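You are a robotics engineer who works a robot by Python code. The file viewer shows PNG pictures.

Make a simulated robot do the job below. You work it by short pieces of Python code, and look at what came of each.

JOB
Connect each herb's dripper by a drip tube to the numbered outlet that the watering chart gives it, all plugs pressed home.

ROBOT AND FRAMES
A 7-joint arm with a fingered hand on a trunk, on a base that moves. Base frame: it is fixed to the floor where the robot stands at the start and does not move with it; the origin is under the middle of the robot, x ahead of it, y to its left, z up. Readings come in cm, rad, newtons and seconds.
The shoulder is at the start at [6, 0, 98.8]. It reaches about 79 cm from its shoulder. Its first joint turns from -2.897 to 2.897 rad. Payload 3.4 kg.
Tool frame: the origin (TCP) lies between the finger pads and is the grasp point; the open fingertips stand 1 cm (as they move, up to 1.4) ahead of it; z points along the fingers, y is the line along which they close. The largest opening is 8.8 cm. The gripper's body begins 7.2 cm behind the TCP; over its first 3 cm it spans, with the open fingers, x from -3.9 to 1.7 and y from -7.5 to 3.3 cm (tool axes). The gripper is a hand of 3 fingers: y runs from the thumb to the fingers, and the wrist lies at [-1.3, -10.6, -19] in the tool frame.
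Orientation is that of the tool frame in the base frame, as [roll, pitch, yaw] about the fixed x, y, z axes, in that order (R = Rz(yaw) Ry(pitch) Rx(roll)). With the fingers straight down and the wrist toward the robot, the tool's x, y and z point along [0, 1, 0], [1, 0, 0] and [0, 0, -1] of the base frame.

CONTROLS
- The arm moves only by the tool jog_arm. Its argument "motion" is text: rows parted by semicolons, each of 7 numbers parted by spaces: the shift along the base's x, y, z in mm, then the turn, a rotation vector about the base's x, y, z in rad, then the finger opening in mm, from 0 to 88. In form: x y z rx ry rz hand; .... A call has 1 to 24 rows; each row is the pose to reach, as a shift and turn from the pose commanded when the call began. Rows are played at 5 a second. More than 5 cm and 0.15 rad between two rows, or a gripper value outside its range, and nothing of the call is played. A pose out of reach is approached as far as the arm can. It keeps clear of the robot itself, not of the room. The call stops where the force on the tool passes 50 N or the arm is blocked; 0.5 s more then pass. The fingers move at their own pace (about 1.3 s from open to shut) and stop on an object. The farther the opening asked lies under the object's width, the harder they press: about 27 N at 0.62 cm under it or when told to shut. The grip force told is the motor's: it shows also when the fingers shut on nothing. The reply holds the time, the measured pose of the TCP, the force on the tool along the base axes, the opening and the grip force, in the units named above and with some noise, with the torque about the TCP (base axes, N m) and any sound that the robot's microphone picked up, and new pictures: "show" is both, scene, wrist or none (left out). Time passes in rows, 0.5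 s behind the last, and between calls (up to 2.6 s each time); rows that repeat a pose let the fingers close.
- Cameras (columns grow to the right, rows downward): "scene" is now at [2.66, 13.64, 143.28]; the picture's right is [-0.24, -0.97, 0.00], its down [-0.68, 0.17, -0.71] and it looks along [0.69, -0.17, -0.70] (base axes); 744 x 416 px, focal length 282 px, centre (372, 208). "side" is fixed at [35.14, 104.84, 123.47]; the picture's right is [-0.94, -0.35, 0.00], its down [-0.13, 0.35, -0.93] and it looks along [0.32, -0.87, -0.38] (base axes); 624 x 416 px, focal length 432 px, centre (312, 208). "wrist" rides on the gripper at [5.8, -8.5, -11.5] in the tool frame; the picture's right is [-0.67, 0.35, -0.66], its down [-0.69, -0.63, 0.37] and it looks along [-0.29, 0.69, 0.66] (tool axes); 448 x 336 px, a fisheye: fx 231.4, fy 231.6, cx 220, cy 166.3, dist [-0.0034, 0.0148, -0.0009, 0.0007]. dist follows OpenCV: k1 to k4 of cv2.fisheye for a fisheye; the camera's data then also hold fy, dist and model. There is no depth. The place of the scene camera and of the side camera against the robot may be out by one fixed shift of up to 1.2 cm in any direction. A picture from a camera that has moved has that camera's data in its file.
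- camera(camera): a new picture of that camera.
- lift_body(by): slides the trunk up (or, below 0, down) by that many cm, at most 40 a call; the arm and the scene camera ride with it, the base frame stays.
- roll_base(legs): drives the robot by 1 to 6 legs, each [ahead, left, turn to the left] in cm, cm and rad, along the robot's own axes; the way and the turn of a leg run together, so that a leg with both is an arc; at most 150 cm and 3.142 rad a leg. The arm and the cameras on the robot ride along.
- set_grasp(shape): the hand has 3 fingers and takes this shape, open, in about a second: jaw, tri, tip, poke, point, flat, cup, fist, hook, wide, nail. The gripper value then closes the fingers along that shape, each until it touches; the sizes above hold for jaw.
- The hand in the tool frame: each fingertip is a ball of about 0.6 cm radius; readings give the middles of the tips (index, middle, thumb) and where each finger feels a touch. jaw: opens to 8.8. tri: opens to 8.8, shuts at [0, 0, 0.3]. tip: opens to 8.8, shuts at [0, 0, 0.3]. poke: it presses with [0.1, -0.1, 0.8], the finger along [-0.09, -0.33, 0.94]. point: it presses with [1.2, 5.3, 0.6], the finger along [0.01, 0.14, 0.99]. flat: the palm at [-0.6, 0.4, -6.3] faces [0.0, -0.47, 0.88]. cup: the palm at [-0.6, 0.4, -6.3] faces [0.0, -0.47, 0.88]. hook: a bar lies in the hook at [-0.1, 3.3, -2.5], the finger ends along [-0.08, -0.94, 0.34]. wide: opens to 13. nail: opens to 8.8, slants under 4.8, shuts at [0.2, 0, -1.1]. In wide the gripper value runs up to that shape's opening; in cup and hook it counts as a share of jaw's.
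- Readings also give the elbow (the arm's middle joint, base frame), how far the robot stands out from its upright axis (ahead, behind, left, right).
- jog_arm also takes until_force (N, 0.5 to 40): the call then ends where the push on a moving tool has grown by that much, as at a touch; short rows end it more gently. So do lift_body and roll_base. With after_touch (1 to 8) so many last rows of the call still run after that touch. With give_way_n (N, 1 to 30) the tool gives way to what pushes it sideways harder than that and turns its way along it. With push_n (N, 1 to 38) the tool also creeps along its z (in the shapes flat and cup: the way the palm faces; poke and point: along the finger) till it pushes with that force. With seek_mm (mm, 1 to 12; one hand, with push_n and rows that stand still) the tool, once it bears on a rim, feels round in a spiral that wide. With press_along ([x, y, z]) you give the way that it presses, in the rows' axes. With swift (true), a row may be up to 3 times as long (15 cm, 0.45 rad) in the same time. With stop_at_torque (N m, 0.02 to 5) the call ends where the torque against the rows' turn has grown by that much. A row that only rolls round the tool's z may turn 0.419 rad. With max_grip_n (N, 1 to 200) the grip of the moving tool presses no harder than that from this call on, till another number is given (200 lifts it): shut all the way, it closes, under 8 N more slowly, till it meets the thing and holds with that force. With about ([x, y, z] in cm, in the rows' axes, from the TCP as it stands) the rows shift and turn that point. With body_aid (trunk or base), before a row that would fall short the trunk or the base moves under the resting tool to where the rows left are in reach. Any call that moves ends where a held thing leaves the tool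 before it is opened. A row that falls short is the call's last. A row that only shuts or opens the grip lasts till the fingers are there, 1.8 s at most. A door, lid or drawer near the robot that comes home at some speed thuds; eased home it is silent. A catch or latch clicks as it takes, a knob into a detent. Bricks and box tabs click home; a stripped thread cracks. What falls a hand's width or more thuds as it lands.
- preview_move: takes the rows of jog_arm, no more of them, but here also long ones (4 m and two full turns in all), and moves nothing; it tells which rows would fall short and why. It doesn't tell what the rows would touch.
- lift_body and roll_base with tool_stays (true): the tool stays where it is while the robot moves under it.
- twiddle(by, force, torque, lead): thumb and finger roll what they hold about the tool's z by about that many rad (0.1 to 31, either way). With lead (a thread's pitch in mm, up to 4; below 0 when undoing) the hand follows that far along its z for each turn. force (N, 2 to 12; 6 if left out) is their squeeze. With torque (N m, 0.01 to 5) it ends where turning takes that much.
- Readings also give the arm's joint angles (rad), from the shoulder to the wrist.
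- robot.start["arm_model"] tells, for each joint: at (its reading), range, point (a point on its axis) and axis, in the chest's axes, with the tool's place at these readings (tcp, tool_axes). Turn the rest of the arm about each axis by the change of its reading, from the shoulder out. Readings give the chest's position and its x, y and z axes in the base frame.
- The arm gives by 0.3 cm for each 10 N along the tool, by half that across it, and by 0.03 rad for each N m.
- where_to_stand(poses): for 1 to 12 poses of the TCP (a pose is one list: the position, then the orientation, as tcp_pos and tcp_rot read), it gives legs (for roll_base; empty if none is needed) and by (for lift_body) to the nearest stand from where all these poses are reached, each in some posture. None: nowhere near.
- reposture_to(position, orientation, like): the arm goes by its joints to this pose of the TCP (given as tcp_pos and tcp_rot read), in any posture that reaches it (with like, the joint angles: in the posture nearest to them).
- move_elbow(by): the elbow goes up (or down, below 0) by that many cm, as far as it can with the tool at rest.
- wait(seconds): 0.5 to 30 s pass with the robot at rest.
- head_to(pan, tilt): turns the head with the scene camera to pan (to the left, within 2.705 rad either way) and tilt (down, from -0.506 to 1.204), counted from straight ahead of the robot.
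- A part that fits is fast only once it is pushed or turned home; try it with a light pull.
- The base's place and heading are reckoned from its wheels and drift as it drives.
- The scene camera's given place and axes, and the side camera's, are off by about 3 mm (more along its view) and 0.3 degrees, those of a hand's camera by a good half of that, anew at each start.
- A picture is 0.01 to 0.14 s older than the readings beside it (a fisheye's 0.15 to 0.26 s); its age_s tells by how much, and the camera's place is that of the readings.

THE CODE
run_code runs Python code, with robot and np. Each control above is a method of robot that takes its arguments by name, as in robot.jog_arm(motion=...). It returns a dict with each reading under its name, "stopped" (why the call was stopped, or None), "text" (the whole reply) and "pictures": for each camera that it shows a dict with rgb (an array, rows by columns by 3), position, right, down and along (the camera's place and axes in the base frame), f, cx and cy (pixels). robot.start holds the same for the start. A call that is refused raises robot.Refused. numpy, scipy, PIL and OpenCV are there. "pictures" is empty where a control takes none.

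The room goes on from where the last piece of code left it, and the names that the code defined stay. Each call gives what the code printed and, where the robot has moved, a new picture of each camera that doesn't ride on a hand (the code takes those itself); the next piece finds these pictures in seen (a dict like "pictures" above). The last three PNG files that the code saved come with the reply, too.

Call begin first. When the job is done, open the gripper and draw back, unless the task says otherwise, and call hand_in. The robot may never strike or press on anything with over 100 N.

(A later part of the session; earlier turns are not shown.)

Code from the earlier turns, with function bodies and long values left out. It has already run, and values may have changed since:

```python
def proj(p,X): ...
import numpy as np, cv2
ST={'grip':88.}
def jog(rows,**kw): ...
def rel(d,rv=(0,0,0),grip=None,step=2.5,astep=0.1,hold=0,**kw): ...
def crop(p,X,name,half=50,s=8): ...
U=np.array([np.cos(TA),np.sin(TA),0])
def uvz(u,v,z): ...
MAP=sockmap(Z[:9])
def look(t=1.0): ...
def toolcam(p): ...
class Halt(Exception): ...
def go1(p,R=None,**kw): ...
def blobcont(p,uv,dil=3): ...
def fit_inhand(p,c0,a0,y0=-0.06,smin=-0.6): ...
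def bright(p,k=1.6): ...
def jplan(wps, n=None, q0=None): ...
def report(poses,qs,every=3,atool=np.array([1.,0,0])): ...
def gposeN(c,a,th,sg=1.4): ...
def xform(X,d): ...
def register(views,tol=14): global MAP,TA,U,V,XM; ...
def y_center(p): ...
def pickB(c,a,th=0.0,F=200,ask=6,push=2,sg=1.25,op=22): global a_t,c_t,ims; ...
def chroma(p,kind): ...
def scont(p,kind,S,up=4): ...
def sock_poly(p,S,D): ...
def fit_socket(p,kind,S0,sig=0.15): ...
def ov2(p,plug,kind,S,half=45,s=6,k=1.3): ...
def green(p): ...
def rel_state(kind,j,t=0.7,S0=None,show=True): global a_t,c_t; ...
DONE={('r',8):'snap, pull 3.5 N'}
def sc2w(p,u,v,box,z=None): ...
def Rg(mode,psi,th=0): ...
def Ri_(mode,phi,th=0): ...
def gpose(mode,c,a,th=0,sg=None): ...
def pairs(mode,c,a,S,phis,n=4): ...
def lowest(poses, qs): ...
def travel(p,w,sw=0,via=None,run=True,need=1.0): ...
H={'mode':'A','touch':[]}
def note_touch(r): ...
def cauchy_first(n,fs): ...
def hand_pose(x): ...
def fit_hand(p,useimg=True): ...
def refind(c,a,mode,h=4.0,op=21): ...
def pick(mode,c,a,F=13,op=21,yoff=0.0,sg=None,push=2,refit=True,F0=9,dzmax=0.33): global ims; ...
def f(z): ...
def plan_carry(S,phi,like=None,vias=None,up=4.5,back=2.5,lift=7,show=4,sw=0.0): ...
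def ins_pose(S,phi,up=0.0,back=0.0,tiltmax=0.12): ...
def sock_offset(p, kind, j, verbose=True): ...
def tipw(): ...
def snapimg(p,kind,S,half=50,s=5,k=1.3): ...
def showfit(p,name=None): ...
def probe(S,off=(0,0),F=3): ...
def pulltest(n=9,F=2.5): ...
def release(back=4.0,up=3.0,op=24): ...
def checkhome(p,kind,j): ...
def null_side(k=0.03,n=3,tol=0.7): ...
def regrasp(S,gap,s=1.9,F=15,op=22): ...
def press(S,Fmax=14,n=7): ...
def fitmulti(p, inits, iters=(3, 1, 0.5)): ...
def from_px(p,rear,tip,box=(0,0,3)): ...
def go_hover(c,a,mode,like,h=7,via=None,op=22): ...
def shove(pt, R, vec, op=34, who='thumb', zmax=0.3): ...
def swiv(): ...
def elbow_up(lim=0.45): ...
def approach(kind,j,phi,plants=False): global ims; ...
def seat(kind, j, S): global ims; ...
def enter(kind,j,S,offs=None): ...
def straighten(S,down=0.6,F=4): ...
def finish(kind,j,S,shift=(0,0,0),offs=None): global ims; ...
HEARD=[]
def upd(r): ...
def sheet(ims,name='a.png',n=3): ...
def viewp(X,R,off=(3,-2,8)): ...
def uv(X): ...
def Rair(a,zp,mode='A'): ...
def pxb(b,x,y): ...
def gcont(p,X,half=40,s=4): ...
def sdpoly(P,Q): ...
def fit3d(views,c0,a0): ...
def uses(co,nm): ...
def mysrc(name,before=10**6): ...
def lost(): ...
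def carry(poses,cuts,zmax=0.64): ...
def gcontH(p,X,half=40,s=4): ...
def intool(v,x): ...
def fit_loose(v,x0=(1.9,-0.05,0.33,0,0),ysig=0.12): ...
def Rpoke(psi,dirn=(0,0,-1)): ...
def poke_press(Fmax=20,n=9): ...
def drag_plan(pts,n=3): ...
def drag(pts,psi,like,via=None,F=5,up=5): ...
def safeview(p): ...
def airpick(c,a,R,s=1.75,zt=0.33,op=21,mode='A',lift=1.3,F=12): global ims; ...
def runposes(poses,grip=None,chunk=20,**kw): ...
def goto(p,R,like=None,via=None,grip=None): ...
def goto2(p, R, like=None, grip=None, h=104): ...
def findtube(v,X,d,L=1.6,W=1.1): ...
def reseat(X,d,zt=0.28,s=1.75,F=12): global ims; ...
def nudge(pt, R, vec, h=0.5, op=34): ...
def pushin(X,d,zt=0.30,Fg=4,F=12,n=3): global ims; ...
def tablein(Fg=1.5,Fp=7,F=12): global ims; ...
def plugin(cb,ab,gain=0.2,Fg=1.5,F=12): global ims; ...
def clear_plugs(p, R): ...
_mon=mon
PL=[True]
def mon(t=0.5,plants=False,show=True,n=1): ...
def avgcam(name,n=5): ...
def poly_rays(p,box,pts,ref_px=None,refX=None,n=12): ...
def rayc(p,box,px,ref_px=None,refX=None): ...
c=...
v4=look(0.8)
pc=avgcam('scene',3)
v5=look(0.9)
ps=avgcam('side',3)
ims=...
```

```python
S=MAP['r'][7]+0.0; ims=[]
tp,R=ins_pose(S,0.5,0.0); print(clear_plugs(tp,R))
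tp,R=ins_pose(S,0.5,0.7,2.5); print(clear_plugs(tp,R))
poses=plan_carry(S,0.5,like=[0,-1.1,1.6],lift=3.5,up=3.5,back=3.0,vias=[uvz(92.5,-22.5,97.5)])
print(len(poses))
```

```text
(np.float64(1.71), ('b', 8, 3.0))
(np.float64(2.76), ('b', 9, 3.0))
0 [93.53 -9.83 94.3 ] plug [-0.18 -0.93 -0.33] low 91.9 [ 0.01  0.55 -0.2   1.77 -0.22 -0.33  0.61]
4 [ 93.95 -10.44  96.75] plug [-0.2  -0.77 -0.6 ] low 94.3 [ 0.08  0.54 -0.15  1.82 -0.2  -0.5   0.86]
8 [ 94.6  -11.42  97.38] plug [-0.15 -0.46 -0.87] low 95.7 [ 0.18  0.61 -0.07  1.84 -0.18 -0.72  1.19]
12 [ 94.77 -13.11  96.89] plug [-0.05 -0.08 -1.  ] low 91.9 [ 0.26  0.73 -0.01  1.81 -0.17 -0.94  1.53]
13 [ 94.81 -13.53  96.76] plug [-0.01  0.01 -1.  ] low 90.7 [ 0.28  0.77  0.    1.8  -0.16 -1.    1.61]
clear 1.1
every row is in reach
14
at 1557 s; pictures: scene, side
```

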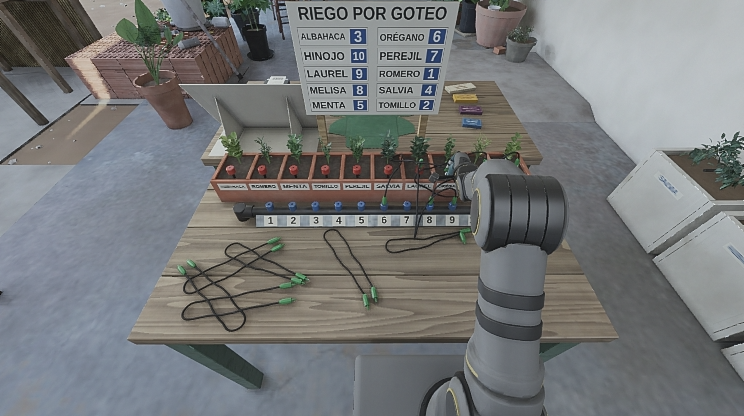

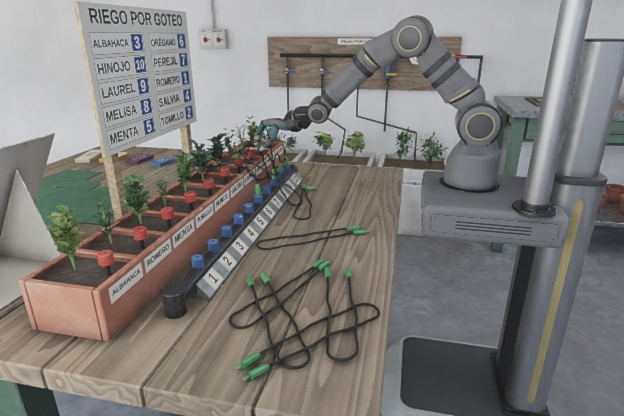

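```python
PL[0]=True
try:
    carry(poses,[7]); p=mon(0.6,n=2); d=sock_offset(p,'r',7); S=MAP['r'][7]+d; H['S']=S
    tp,R=ins_pose(S,0.5,0.7,2.5); go1(tp,R,step=1.0); p=mon(0.5); d1=sock_offset(p,'r',7)
    tp,R=ins_pose(S,0.5,0.6,0.0); go1(tp,R,step=0.6); p=mon(0.7,n=2); d2=sock_offset(p,'r',7); S=MAP['r'][7]+(d+d1+d2)/3; H['S']=S
    print('tip-S',tipw()-S,'axis',ST['R']@H['a'],ST['r']['mean force'],uv(S))
except Halt as e: print('HALT',e)
sheet(ims+[showfit(ST['w']),snapimg(p,'r',S,half=45,s=4)],'a.png'); crop(avgcam('side',3),S,'b.png',20,20); crop(avgcam('scene',3),S+[0,0,1],'c.png',30,14)
```

```text
t 1559 w 0.56 g 12.2 x [ 1.68 -0.18  0.32  0.04 -0.01  0.17] tip [-2.75 -0.3   0.34] (0.3, 59, np.float64(-0.19), np.float64(0.04)) 
t 1562 w 0.59 g 12.3 x [ 1.68 -0.16  0.33  0.05 -0.05  0.21] tip [-2.75 -0.31  0.46] (0.22, 55, np.float64(-0.17), np.float64(0.05)) 
t 1563 w 0.60 g 12.2 x [ 1.69 -0.14  0.37  0.05 -0.07  0.19] tip [-2.76 -0.27  0.54] (0.23, 57, np.float64(-0.14), np.float64(0.05)) 
   offset [-0.1   0.07 -0.1 ] holes ['r7'] outlines ['b9', 'r7', 'r8'] 0.73
t 1565 w 0.63 g 11.9 x [ 1.7  -0.14  0.38  0.04 -0.05  0.02] tip [-2.77 -0.24  0.53] (0.21, 58, np.float64(-0.14), np.float64(0.04)) 
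   offset [-0.06  0.12 -0.06] holes ['r7'] outlines ['b9', 'r7', 'r8'] 0.66
t 1568 w 0.50 g 12.0 x [ 1.45 -0.15  0.42 -0.    0.17  0.05] tip [-2.49 -0.15  0.  ] (0.47, 80, np.float64(-0.16), np.float64(0.01)) 
   offset [-0.2   0.12 -0.11] holes [] outlines ['b9', 'r7', 'r8'] 0.69
tip-S [-0.49 -0.41  0.78] axis [-0.17 -0.15 -0.97] [-0.04, -0.49, 0.03] [ 95.14 -23.15  90.42]
at 1569 s; pictures: scene, side, a.png, b.png, c.png
```

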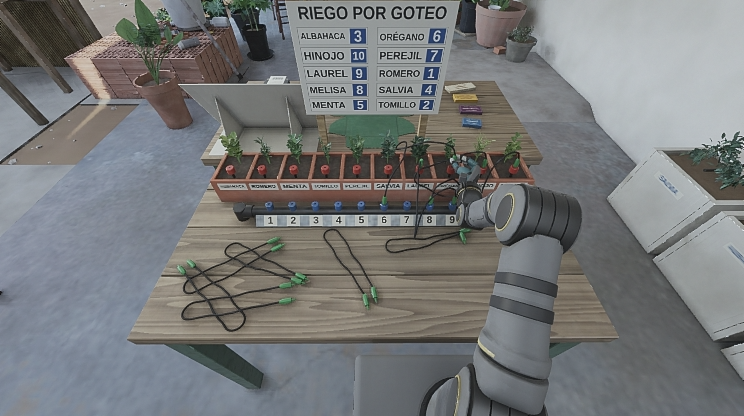

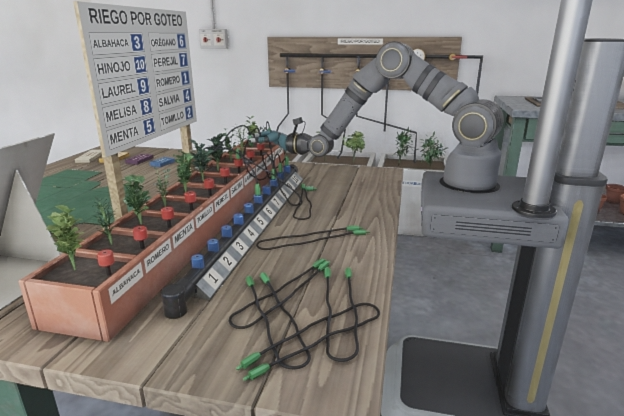

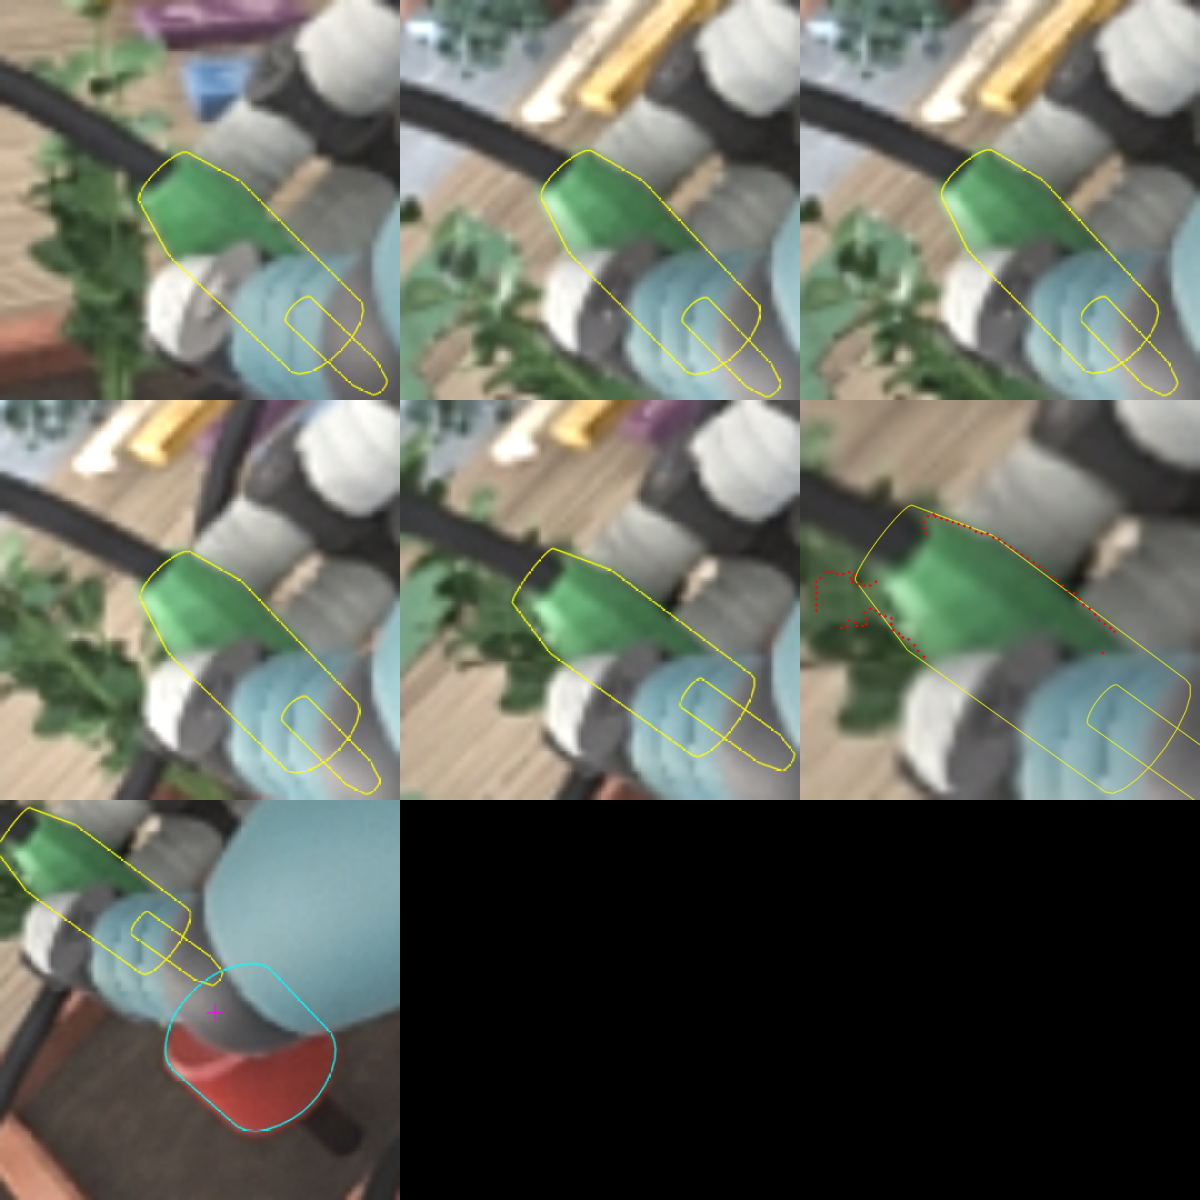

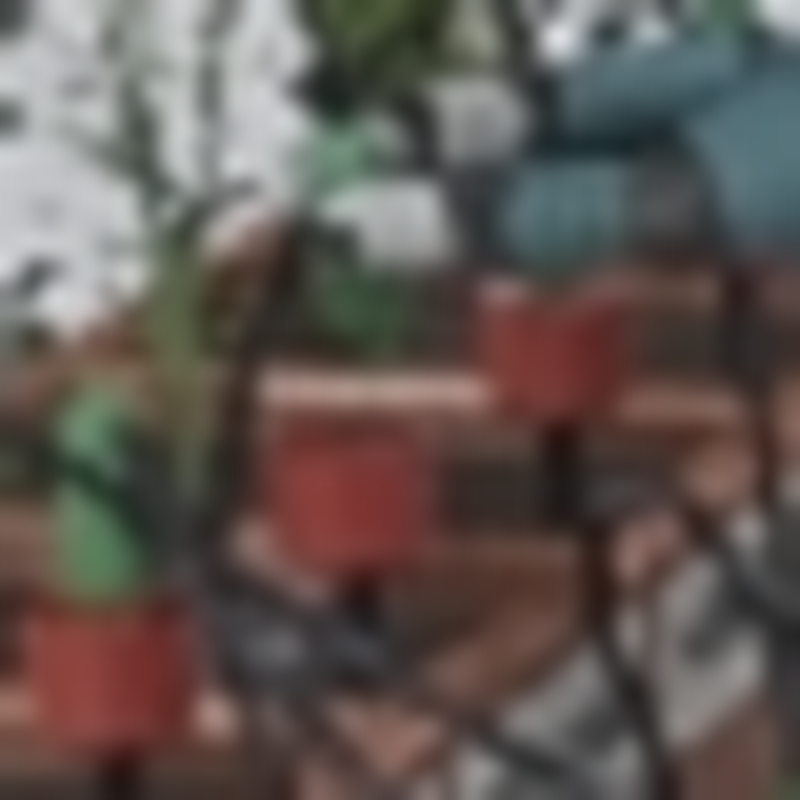

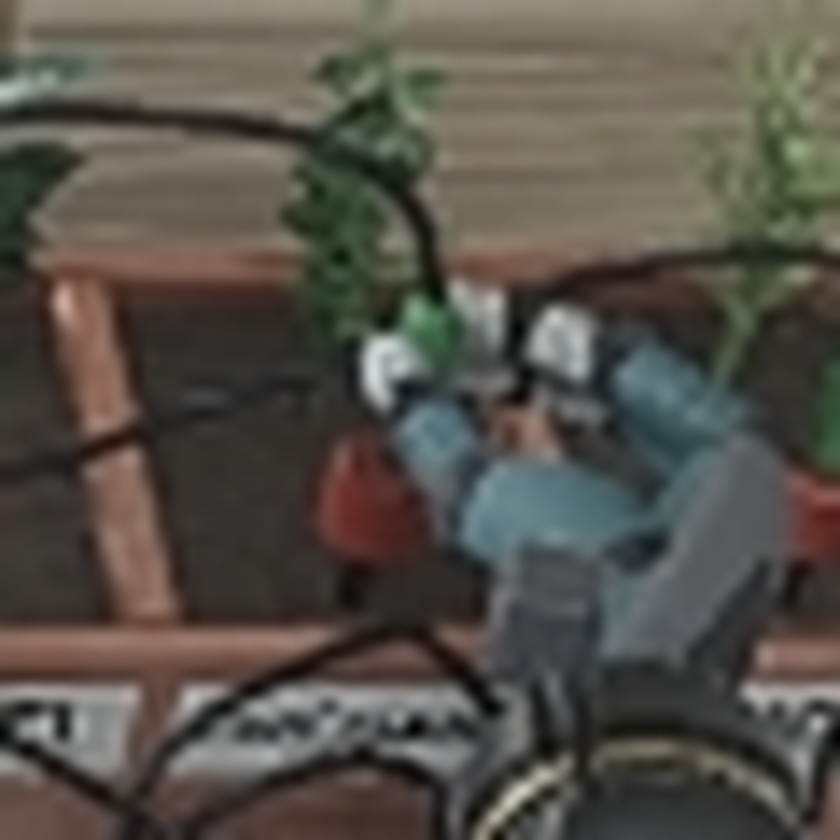

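```python
print(mysrc('mon',121))
import inspect
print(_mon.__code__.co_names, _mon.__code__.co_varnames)
for n in ['fithand','handfit','fit_hand','hand_pose','toolcam','showfit','lost','tipw']:
    if n in globals(): print(mysrc(n))
```

```text
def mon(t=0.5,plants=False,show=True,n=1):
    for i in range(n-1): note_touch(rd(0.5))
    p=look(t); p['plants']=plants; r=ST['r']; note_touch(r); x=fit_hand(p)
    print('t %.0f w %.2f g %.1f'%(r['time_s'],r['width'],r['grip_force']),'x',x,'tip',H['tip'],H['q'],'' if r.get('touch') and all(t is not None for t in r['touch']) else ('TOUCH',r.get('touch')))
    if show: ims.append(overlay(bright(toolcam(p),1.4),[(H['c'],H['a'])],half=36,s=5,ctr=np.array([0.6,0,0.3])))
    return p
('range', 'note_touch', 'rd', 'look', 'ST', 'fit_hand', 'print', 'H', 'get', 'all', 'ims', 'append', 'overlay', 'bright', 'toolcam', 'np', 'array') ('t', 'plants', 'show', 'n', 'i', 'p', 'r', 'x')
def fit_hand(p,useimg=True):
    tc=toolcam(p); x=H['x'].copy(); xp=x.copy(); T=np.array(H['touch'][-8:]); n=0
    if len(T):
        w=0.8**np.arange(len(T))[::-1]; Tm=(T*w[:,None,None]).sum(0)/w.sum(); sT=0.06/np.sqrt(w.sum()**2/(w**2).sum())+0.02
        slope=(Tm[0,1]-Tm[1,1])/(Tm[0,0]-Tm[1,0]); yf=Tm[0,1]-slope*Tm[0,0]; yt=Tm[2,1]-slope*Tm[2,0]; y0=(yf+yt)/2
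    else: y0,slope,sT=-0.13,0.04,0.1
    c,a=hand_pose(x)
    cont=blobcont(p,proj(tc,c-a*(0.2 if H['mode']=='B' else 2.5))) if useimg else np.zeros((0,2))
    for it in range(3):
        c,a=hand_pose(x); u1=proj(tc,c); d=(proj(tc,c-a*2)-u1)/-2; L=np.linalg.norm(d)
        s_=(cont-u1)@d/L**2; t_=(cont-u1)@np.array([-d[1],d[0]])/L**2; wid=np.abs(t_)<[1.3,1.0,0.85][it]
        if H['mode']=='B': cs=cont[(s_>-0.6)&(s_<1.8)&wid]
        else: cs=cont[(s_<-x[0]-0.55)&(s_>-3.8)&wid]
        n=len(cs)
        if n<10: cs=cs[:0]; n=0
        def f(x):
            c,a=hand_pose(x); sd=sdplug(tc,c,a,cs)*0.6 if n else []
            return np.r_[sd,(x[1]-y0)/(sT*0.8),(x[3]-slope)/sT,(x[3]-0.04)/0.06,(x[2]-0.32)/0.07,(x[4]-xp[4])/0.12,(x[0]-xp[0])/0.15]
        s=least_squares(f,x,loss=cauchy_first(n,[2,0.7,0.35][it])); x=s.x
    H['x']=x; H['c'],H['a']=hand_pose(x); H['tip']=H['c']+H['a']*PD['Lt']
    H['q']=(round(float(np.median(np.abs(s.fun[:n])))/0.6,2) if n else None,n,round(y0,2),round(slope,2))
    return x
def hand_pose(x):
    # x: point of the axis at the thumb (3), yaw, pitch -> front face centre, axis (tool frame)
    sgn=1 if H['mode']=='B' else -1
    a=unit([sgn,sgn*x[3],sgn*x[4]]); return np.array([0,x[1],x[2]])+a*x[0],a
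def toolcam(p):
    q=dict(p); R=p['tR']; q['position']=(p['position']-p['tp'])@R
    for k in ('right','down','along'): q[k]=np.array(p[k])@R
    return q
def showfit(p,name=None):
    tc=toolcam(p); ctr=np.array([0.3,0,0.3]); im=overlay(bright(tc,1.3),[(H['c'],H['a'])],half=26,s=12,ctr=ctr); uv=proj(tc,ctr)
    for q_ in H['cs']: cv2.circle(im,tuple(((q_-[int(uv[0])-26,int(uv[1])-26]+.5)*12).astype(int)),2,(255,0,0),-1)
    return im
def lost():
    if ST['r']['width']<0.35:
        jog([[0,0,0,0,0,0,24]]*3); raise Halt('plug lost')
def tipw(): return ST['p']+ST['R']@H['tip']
at 1569 s; pictures: none, as the robot has not moved
```

```python
_blobcont=blobcont
EXC=[None]
def blobcont(p,pt,*a,**k):
    c_=_blobcont(p,pt,*a,**k)
    if EXC[0] is not None and len(c_): c_=c_[~EXC[0](c_)]
    return c_
uv0=proj(toolcam(p),np.array([0.3,0,0.3])); u0=int(uv0[0])-26; v0=int(uv0[1])-26
EXC[0]=lambda c_:(c_[:,0]<u0+11.2)|((c_[:,0]<u0+13)&(c_[:,1]>v0+26))
H['x'][0]=1.69; ims=[]
p=mon(0.5,n=2); p=mon(0.5); sheet([showfit(p)],'a.png',n=1); print('tip-S',tipw()-S,'axis',ST['R']@H['a'],ST['r']['touch'])
EXC[0]=None
```

```text
t 1573 w 0.50 g 12.0 x [ 1.6  -0.16  0.44  0.01  0.16 -0.04] tip [-2.65 -0.17  0.03] (0.19, 51, np.float64(-0.15), np.float64(-0.02)) 
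t 1573 w 0.50 g 12.5 x [ 1.64 -0.16  0.43 -0.    0.13  0.01] tip [-2.7  -0.15  0.09] (0.19, 52, np.float64(-0.15), np.float64(-0.03)) 
tip-S [-0.43 -0.37  0.56] axis [-0.13 -0.13 -0.98] [[0.61, 0.4, 0.37], [-0.88, 0.5, 0.28], [0.14, -0.75, 0.32]]
at 1573 s; pictures: scene, side, a.png
```

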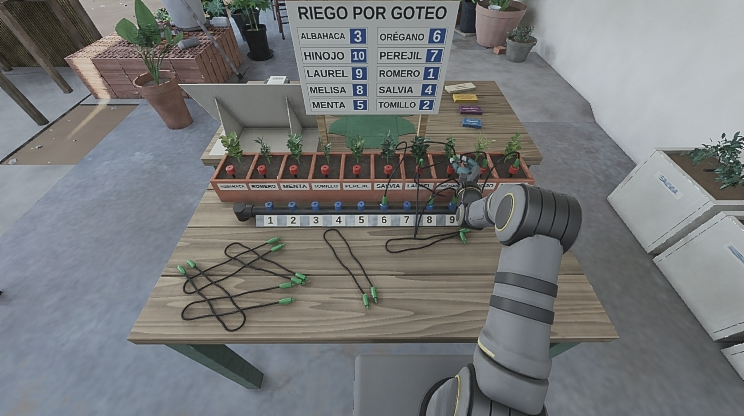

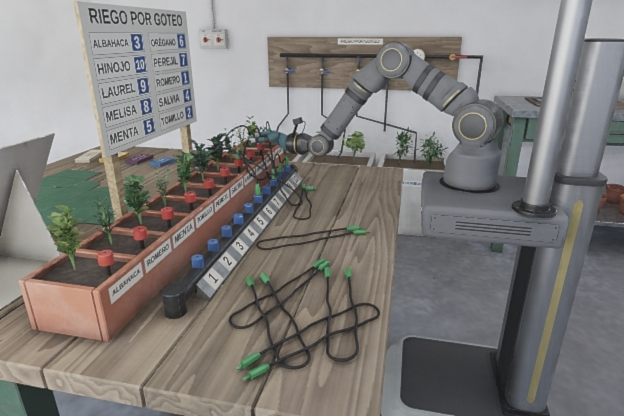

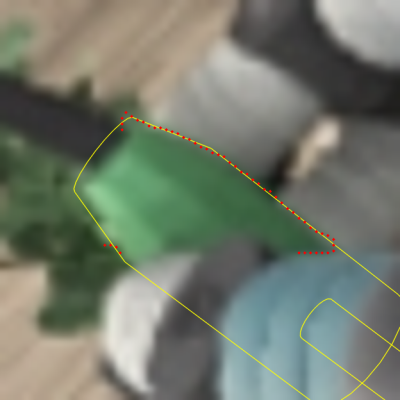

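```python
S=np.r_[0.5*(H['S'][:2]+np.array([97.39,-11.32])),90.47]; ims=[]
EXC[0]=lambda c_:(c_[:,0]<u0+11.2)|((c_[:,0]<u0+13)&(c_[:,1]>v0+26))
try:
    tp,R=ins_pose(S,0.5,0.45); print(clear_plugs(tp-[0,0,1.5],R)); go1(tp,R,step=0.4); p=mon(0.5); print('tip-S',tipw()-S,'axis',ST['R']@H['a'])
    crop(avgcam('side',3),S,'b.png',20,20)
    dep,p=probe(S); p=mon(0.5); print('tip-S',tipw()-S,'axis',ST['R']@H['a'])
except Halt as e: print('HALT',e)
sheet(ims+[showfit(ST['w'])],'a.png'); crop(avgcam('side',3),S,'c.png',20,20)
```

```text
(np.float64(0.2), ('b', 8, 3.0))
t 1576 w 0.50 g 11.2 x [ 1.65 -0.17  0.43 -0.02  0.11 -0.17] tip [-2.71 -0.12  0.12] (0.21, 51, np.float64(-0.17), np.float64(-0.05)) 
tip-S [0.31 0.06 0.67] axis [-0.04 -0.05 -1.  ]
probe off [0 0] -> tip-S [-0.16 -0.02 -0.27] F [0.21, -0.68, 2.2] w 0.5 stopped  
t 1580 w 0.50 g 12.1 x [ 1.59 -0.17  0.42 -0.01  0.1  -0.12] tip [-2.66 -0.14  0.17] (0.23, 53, np.float64(-0.17), np.float64(-0.05)) 
tip-S [-0.13  0.02 -0.21] axis [-0.03 -0.03 -1.  ]
at 1580 s; pictures: scene, side, b.png, a.png, c.png
```

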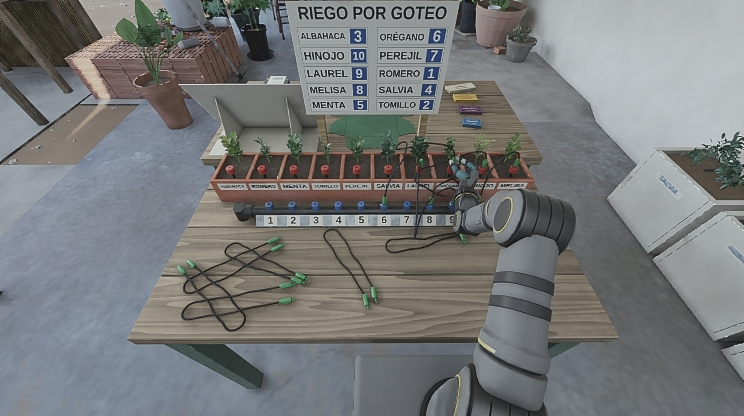

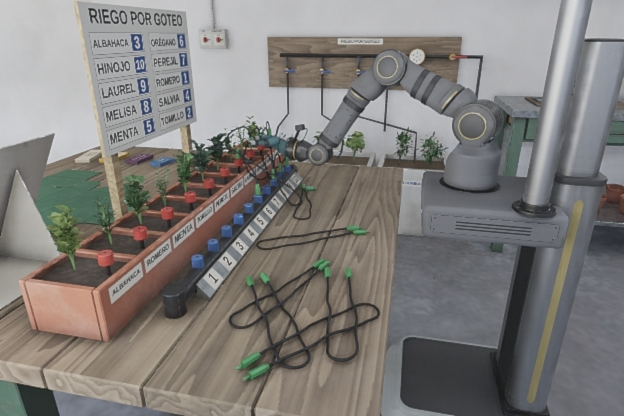

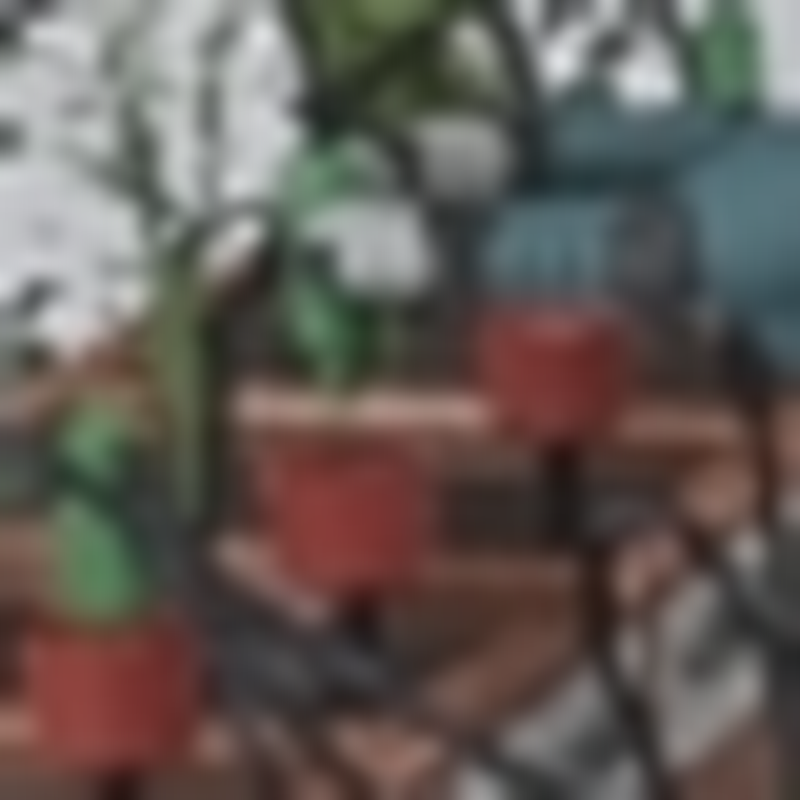

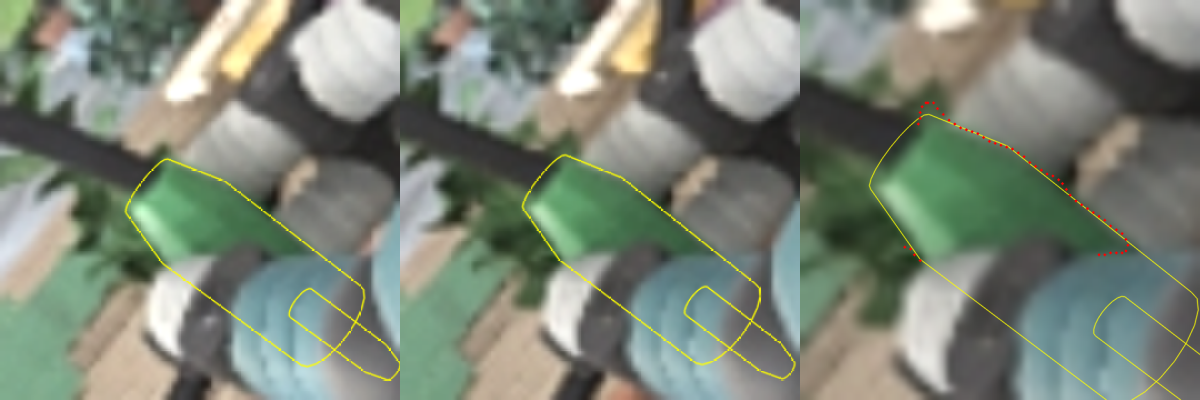

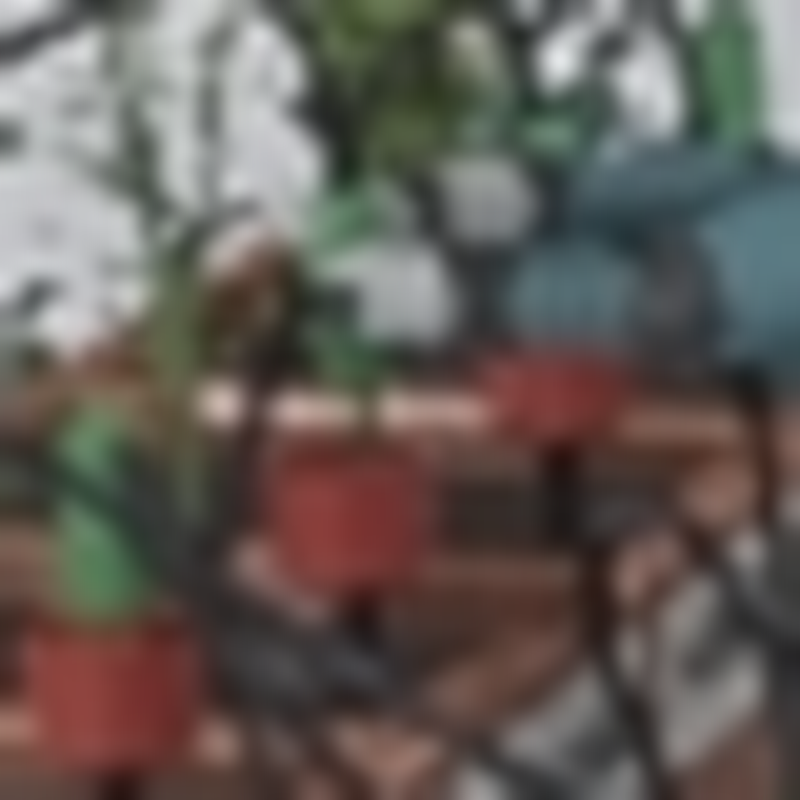

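```python
ims=[]; print(ST['r']['moment'])
try:
    rel([0,0,0.6],step=0.3); p=mon(0.5); S1=S+U*0.17
    e=S1-tipw(); rel(np.r_[e[:2],0],step=0.2); p=mon(0.5); print('tip-S1',tipw()-S1)
    crop(avgcam('side',3),S,'b.png',20,20)
    dep,p=probe(S1); p=mon(0.5); print('tip-S1',tipw()-S1,'axis',ST['R']@H['a'],ST['r']['moment'])
except Halt as e: print('HALT',e)
sheet(ims+[showfit(ST['w'])],'a.png'); crop(avgcam('side',3),S,'c.png',20,20)
```

```text
[-0.01, -0.01, 0.01]
t 1581 w 0.50 g 11.3 x [ 1.64 -0.18  0.42 -0.03  0.12 -0.02] tip [-2.7  -0.08  0.1 ] (0.15, 47, np.float64(-0.17), np.float64(-0.06)) 
t 1583 w 0.50 g 11.6 x [ 1.6  -0.17  0.43 -0.02  0.13 -0.  ] tip [-2.66 -0.1   0.09] (0.19, 48, np.float64(-0.16), np.float64(-0.06)) 
tip-S1 [ 0.   -0.06  0.54]
probe off [0 0] -> tip-S [-0.01  0.12 -0.29] F [-0.27, -0.15, -0.9] w 0.5 stopped  
t 1587 w 0.50 g 12.9 x [ 1.68 -0.18  0.41 -0.02  0.16 -0.07] tip [-2.72 -0.12 -0.02] (0.18, 53, np.float64(-0.17), np.float64(-0.05)) 
tip-S1 [-0.1   0.06 -0.35] axis [-0.07 -0.08 -0.99] [-0.02, 0.02, 0.03]
at 1587 s; pictures: scene, side, b.png, a.png, c.png
```

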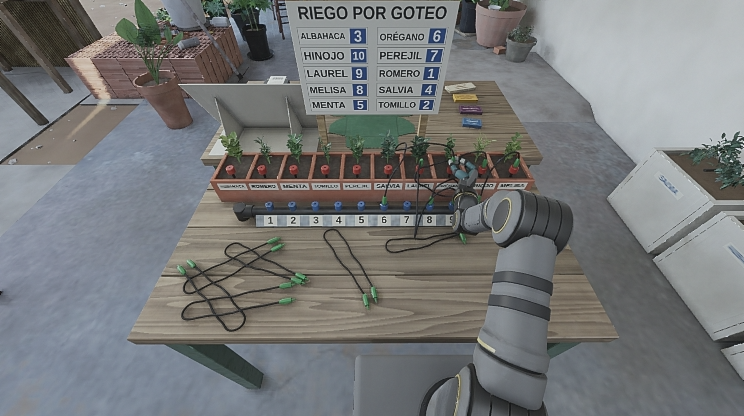

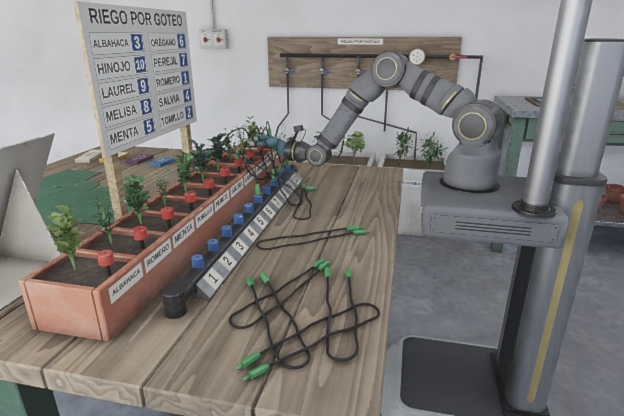

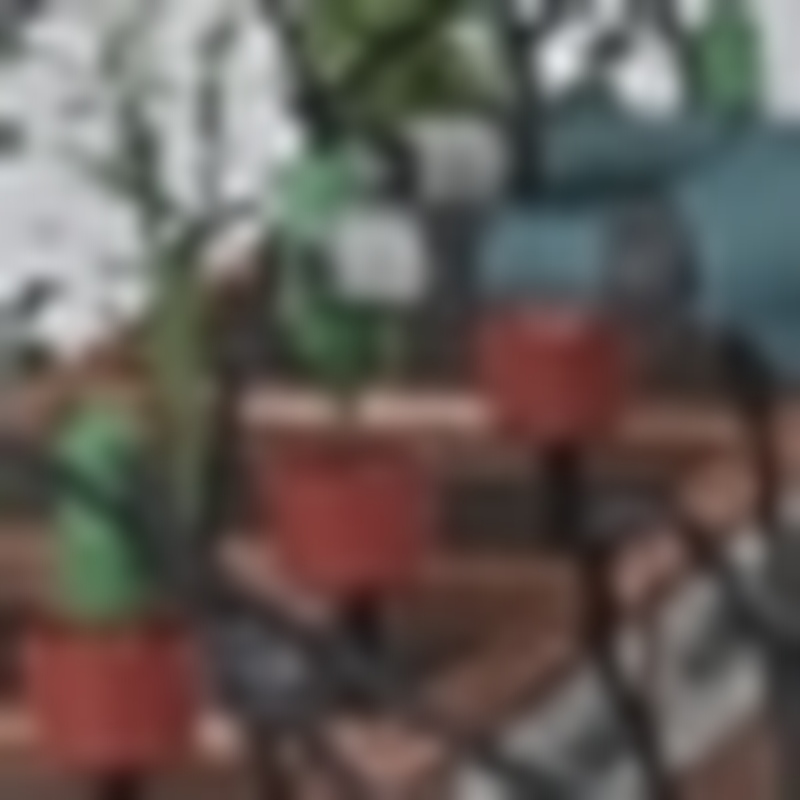

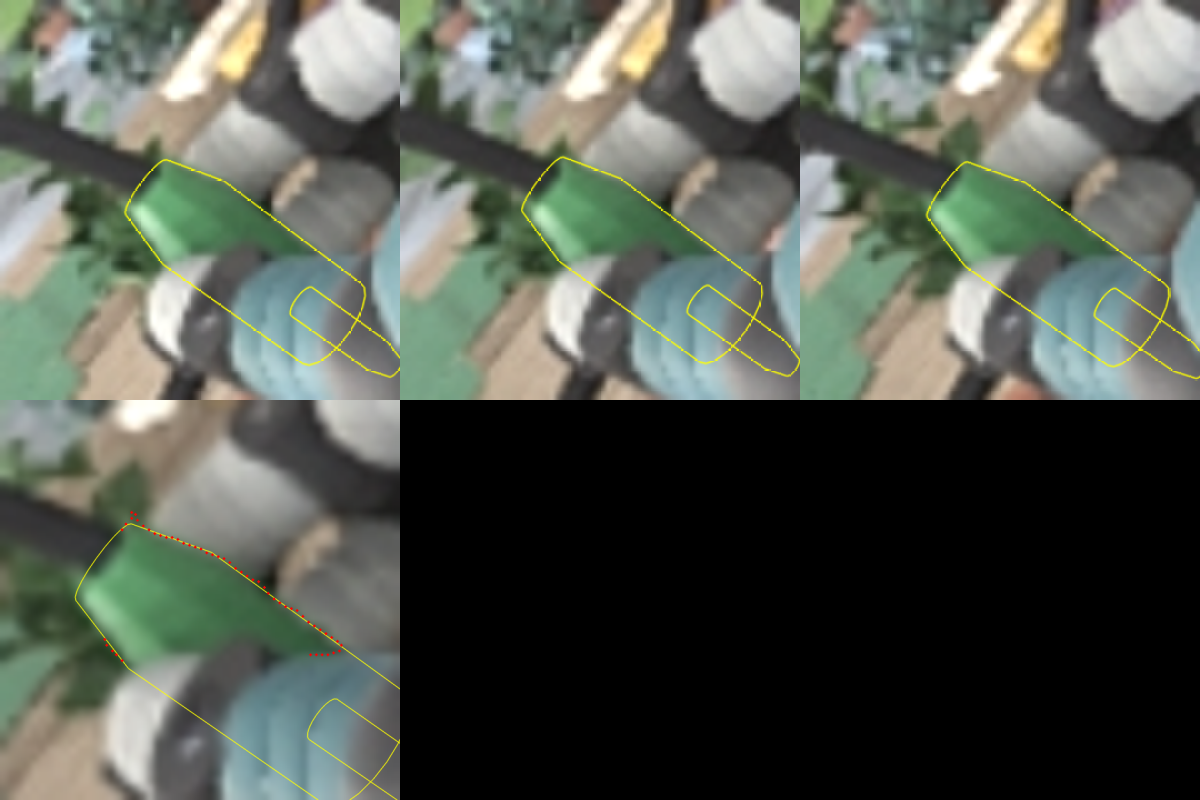

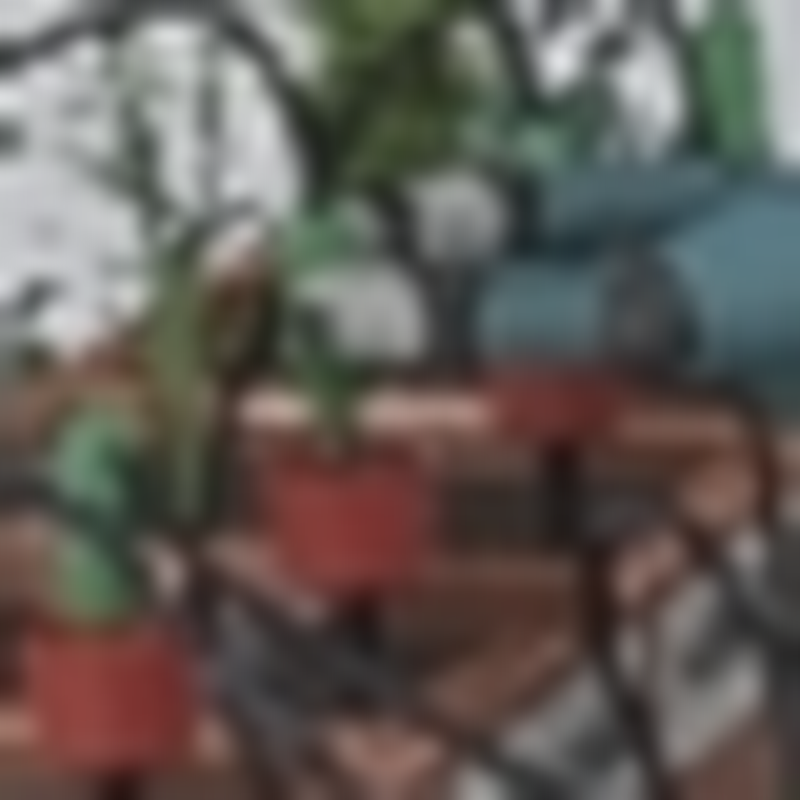

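```python
ims=[]
try:
    S2=np.r_[tipw()[:2],S[2]]; straighten(S2,down=0.35)
    crop(avgcam('side',3),S,'b.png',20,20)
    if not H.get('snap'):
        jog([[0,0,0,0,0,0,0]],max_grip_n=17); null_side(n=2); press(S,Fmax=14.5)
except Halt as e: print('HALT',e)
p=look(0.5); print(H['snap'],ST['r']['moment']); sheet(ims+[showfit(ST['w'])],'a.png'); crop(avgcam('side',3),S,'c.png',20,20)
```

```text
straighten by [-0.19 -0.21]
t 1590 w 0.50 g 12.0 x [ 1.63 -0.18  0.41 -0.03  0.07 -0.05] tip [-2.7  -0.11  0.22] (0.18, 55, np.float64(-0.18), np.float64(-0.07)) 
  tip-S [-0.02 -0.04 -0.39] axis [ 0.   -0.03 -1.  ] [0.47, -0.19, 2.48]
  side force [ 0.69 -0.5   2.43]
  press [ 0.38 -0.06  4.08] depth 0.53 0.44 [] 
  press [ 1.07 -0.45  6.2 ] depth 0.52 0.44 [] 
  press [ 0.53 -0.79  8.64] depth 0.56 0.44 [] 
  press [ 0.94 -0.95 10.46] depth 0.83 0.43 [] 
   ** heard snap 1598.9
  press [ 0.91 -0.86  8.12] depth 1.02 0.43 ['snap'] 
True [0.0, -0.07, 0.01]
at 1600 s; pictures: scene, side, b.png, a.png, c.png
```

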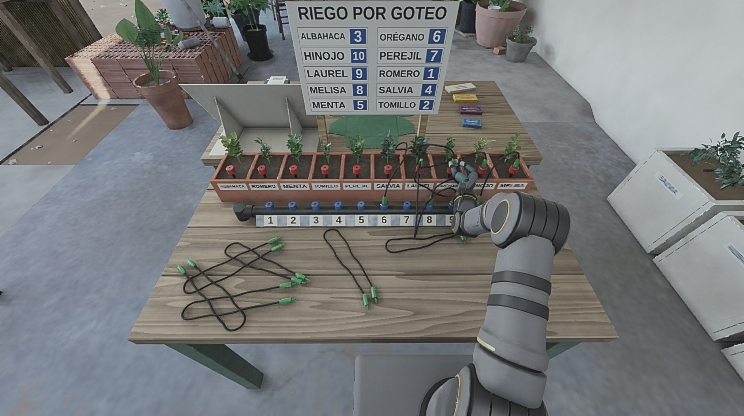

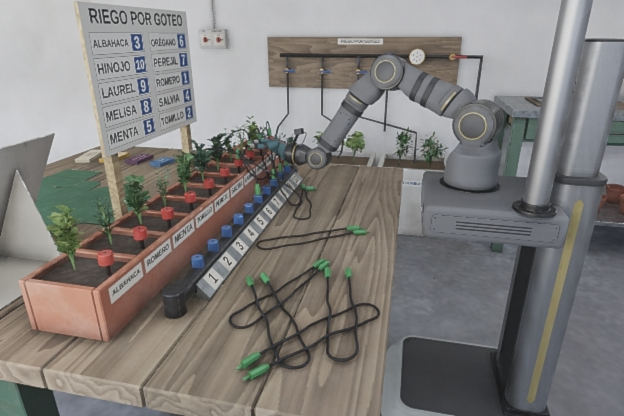

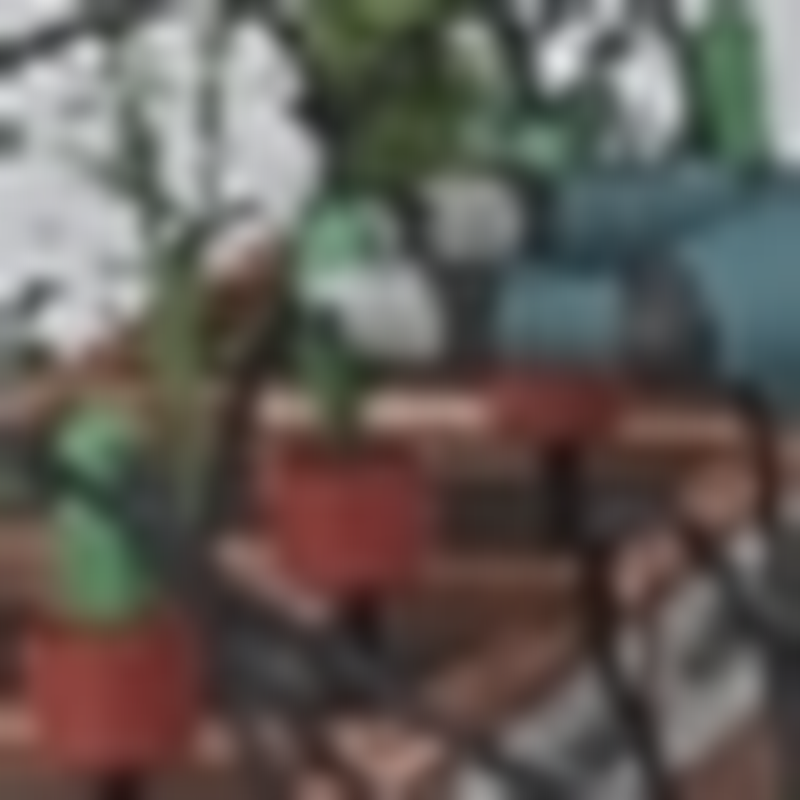

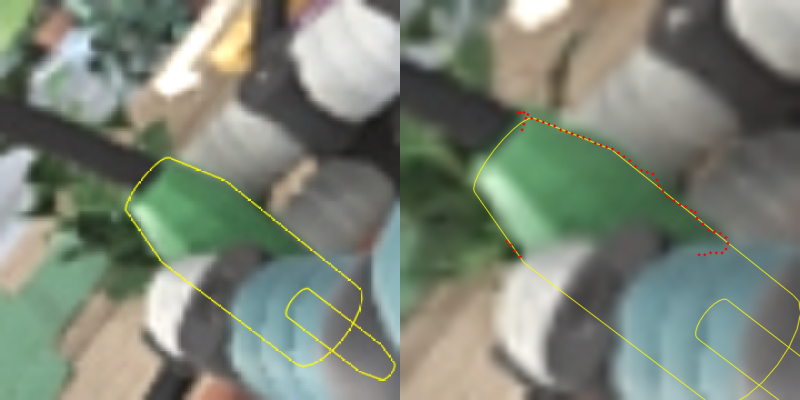

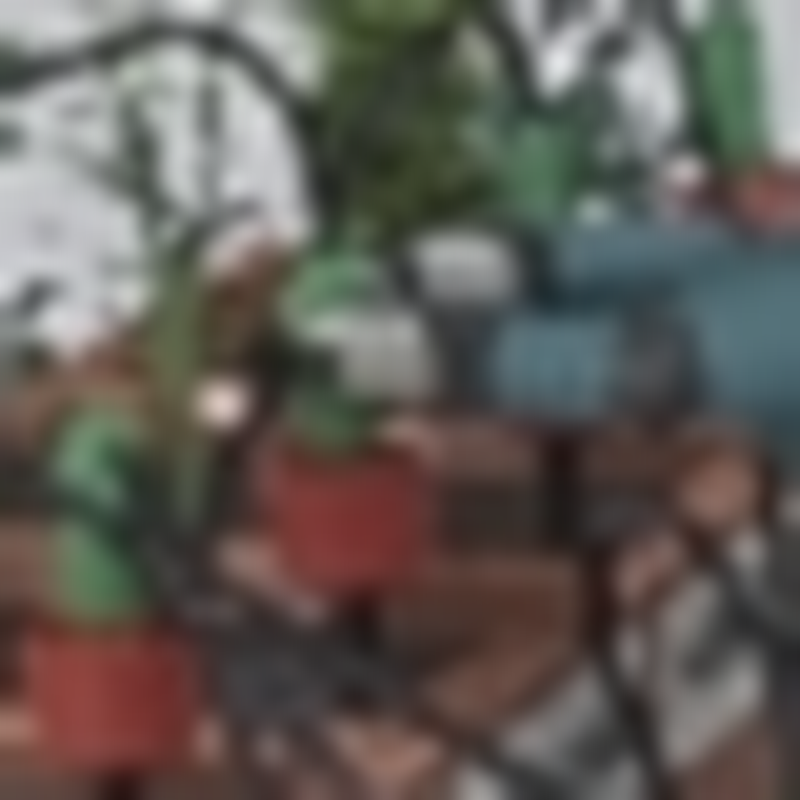

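```python
EXC[0]=None
_pulltest_old=pulltest
def pulltest(n=9,F=2.5):
    fz=ST['r']['mean force'][2]
    if fz>4: r=jog([[0,0,(fz-3)*0.4,0,0,0,0]]*2)
    return 0.0
try:
    pulltest(); p=release(back=5,up=5.5); im=checkhome(p,'r',7); DONE[('r',7)]='snap, gap %s'%(H['gap']); sheet([im],'a.png',n=1)
    rel(-U*7+[0,0,4],step=2); p=look(0.6); crop(p,S,'b.png',70,6)
except Halt as e: print('HALT',e)
print(uv(ST['p']),ST['r']['mean force'],HEARD[-2:])
```

```text
gap of r 7 = 0.02
[ 83.86 -25.9  101.71] [-0.23, -0.22, 0.01] [(1520.6, 'pop'), (1598.9, 'snap')]
at 1608 s; pictures: scene, side, a.png, b.png
```

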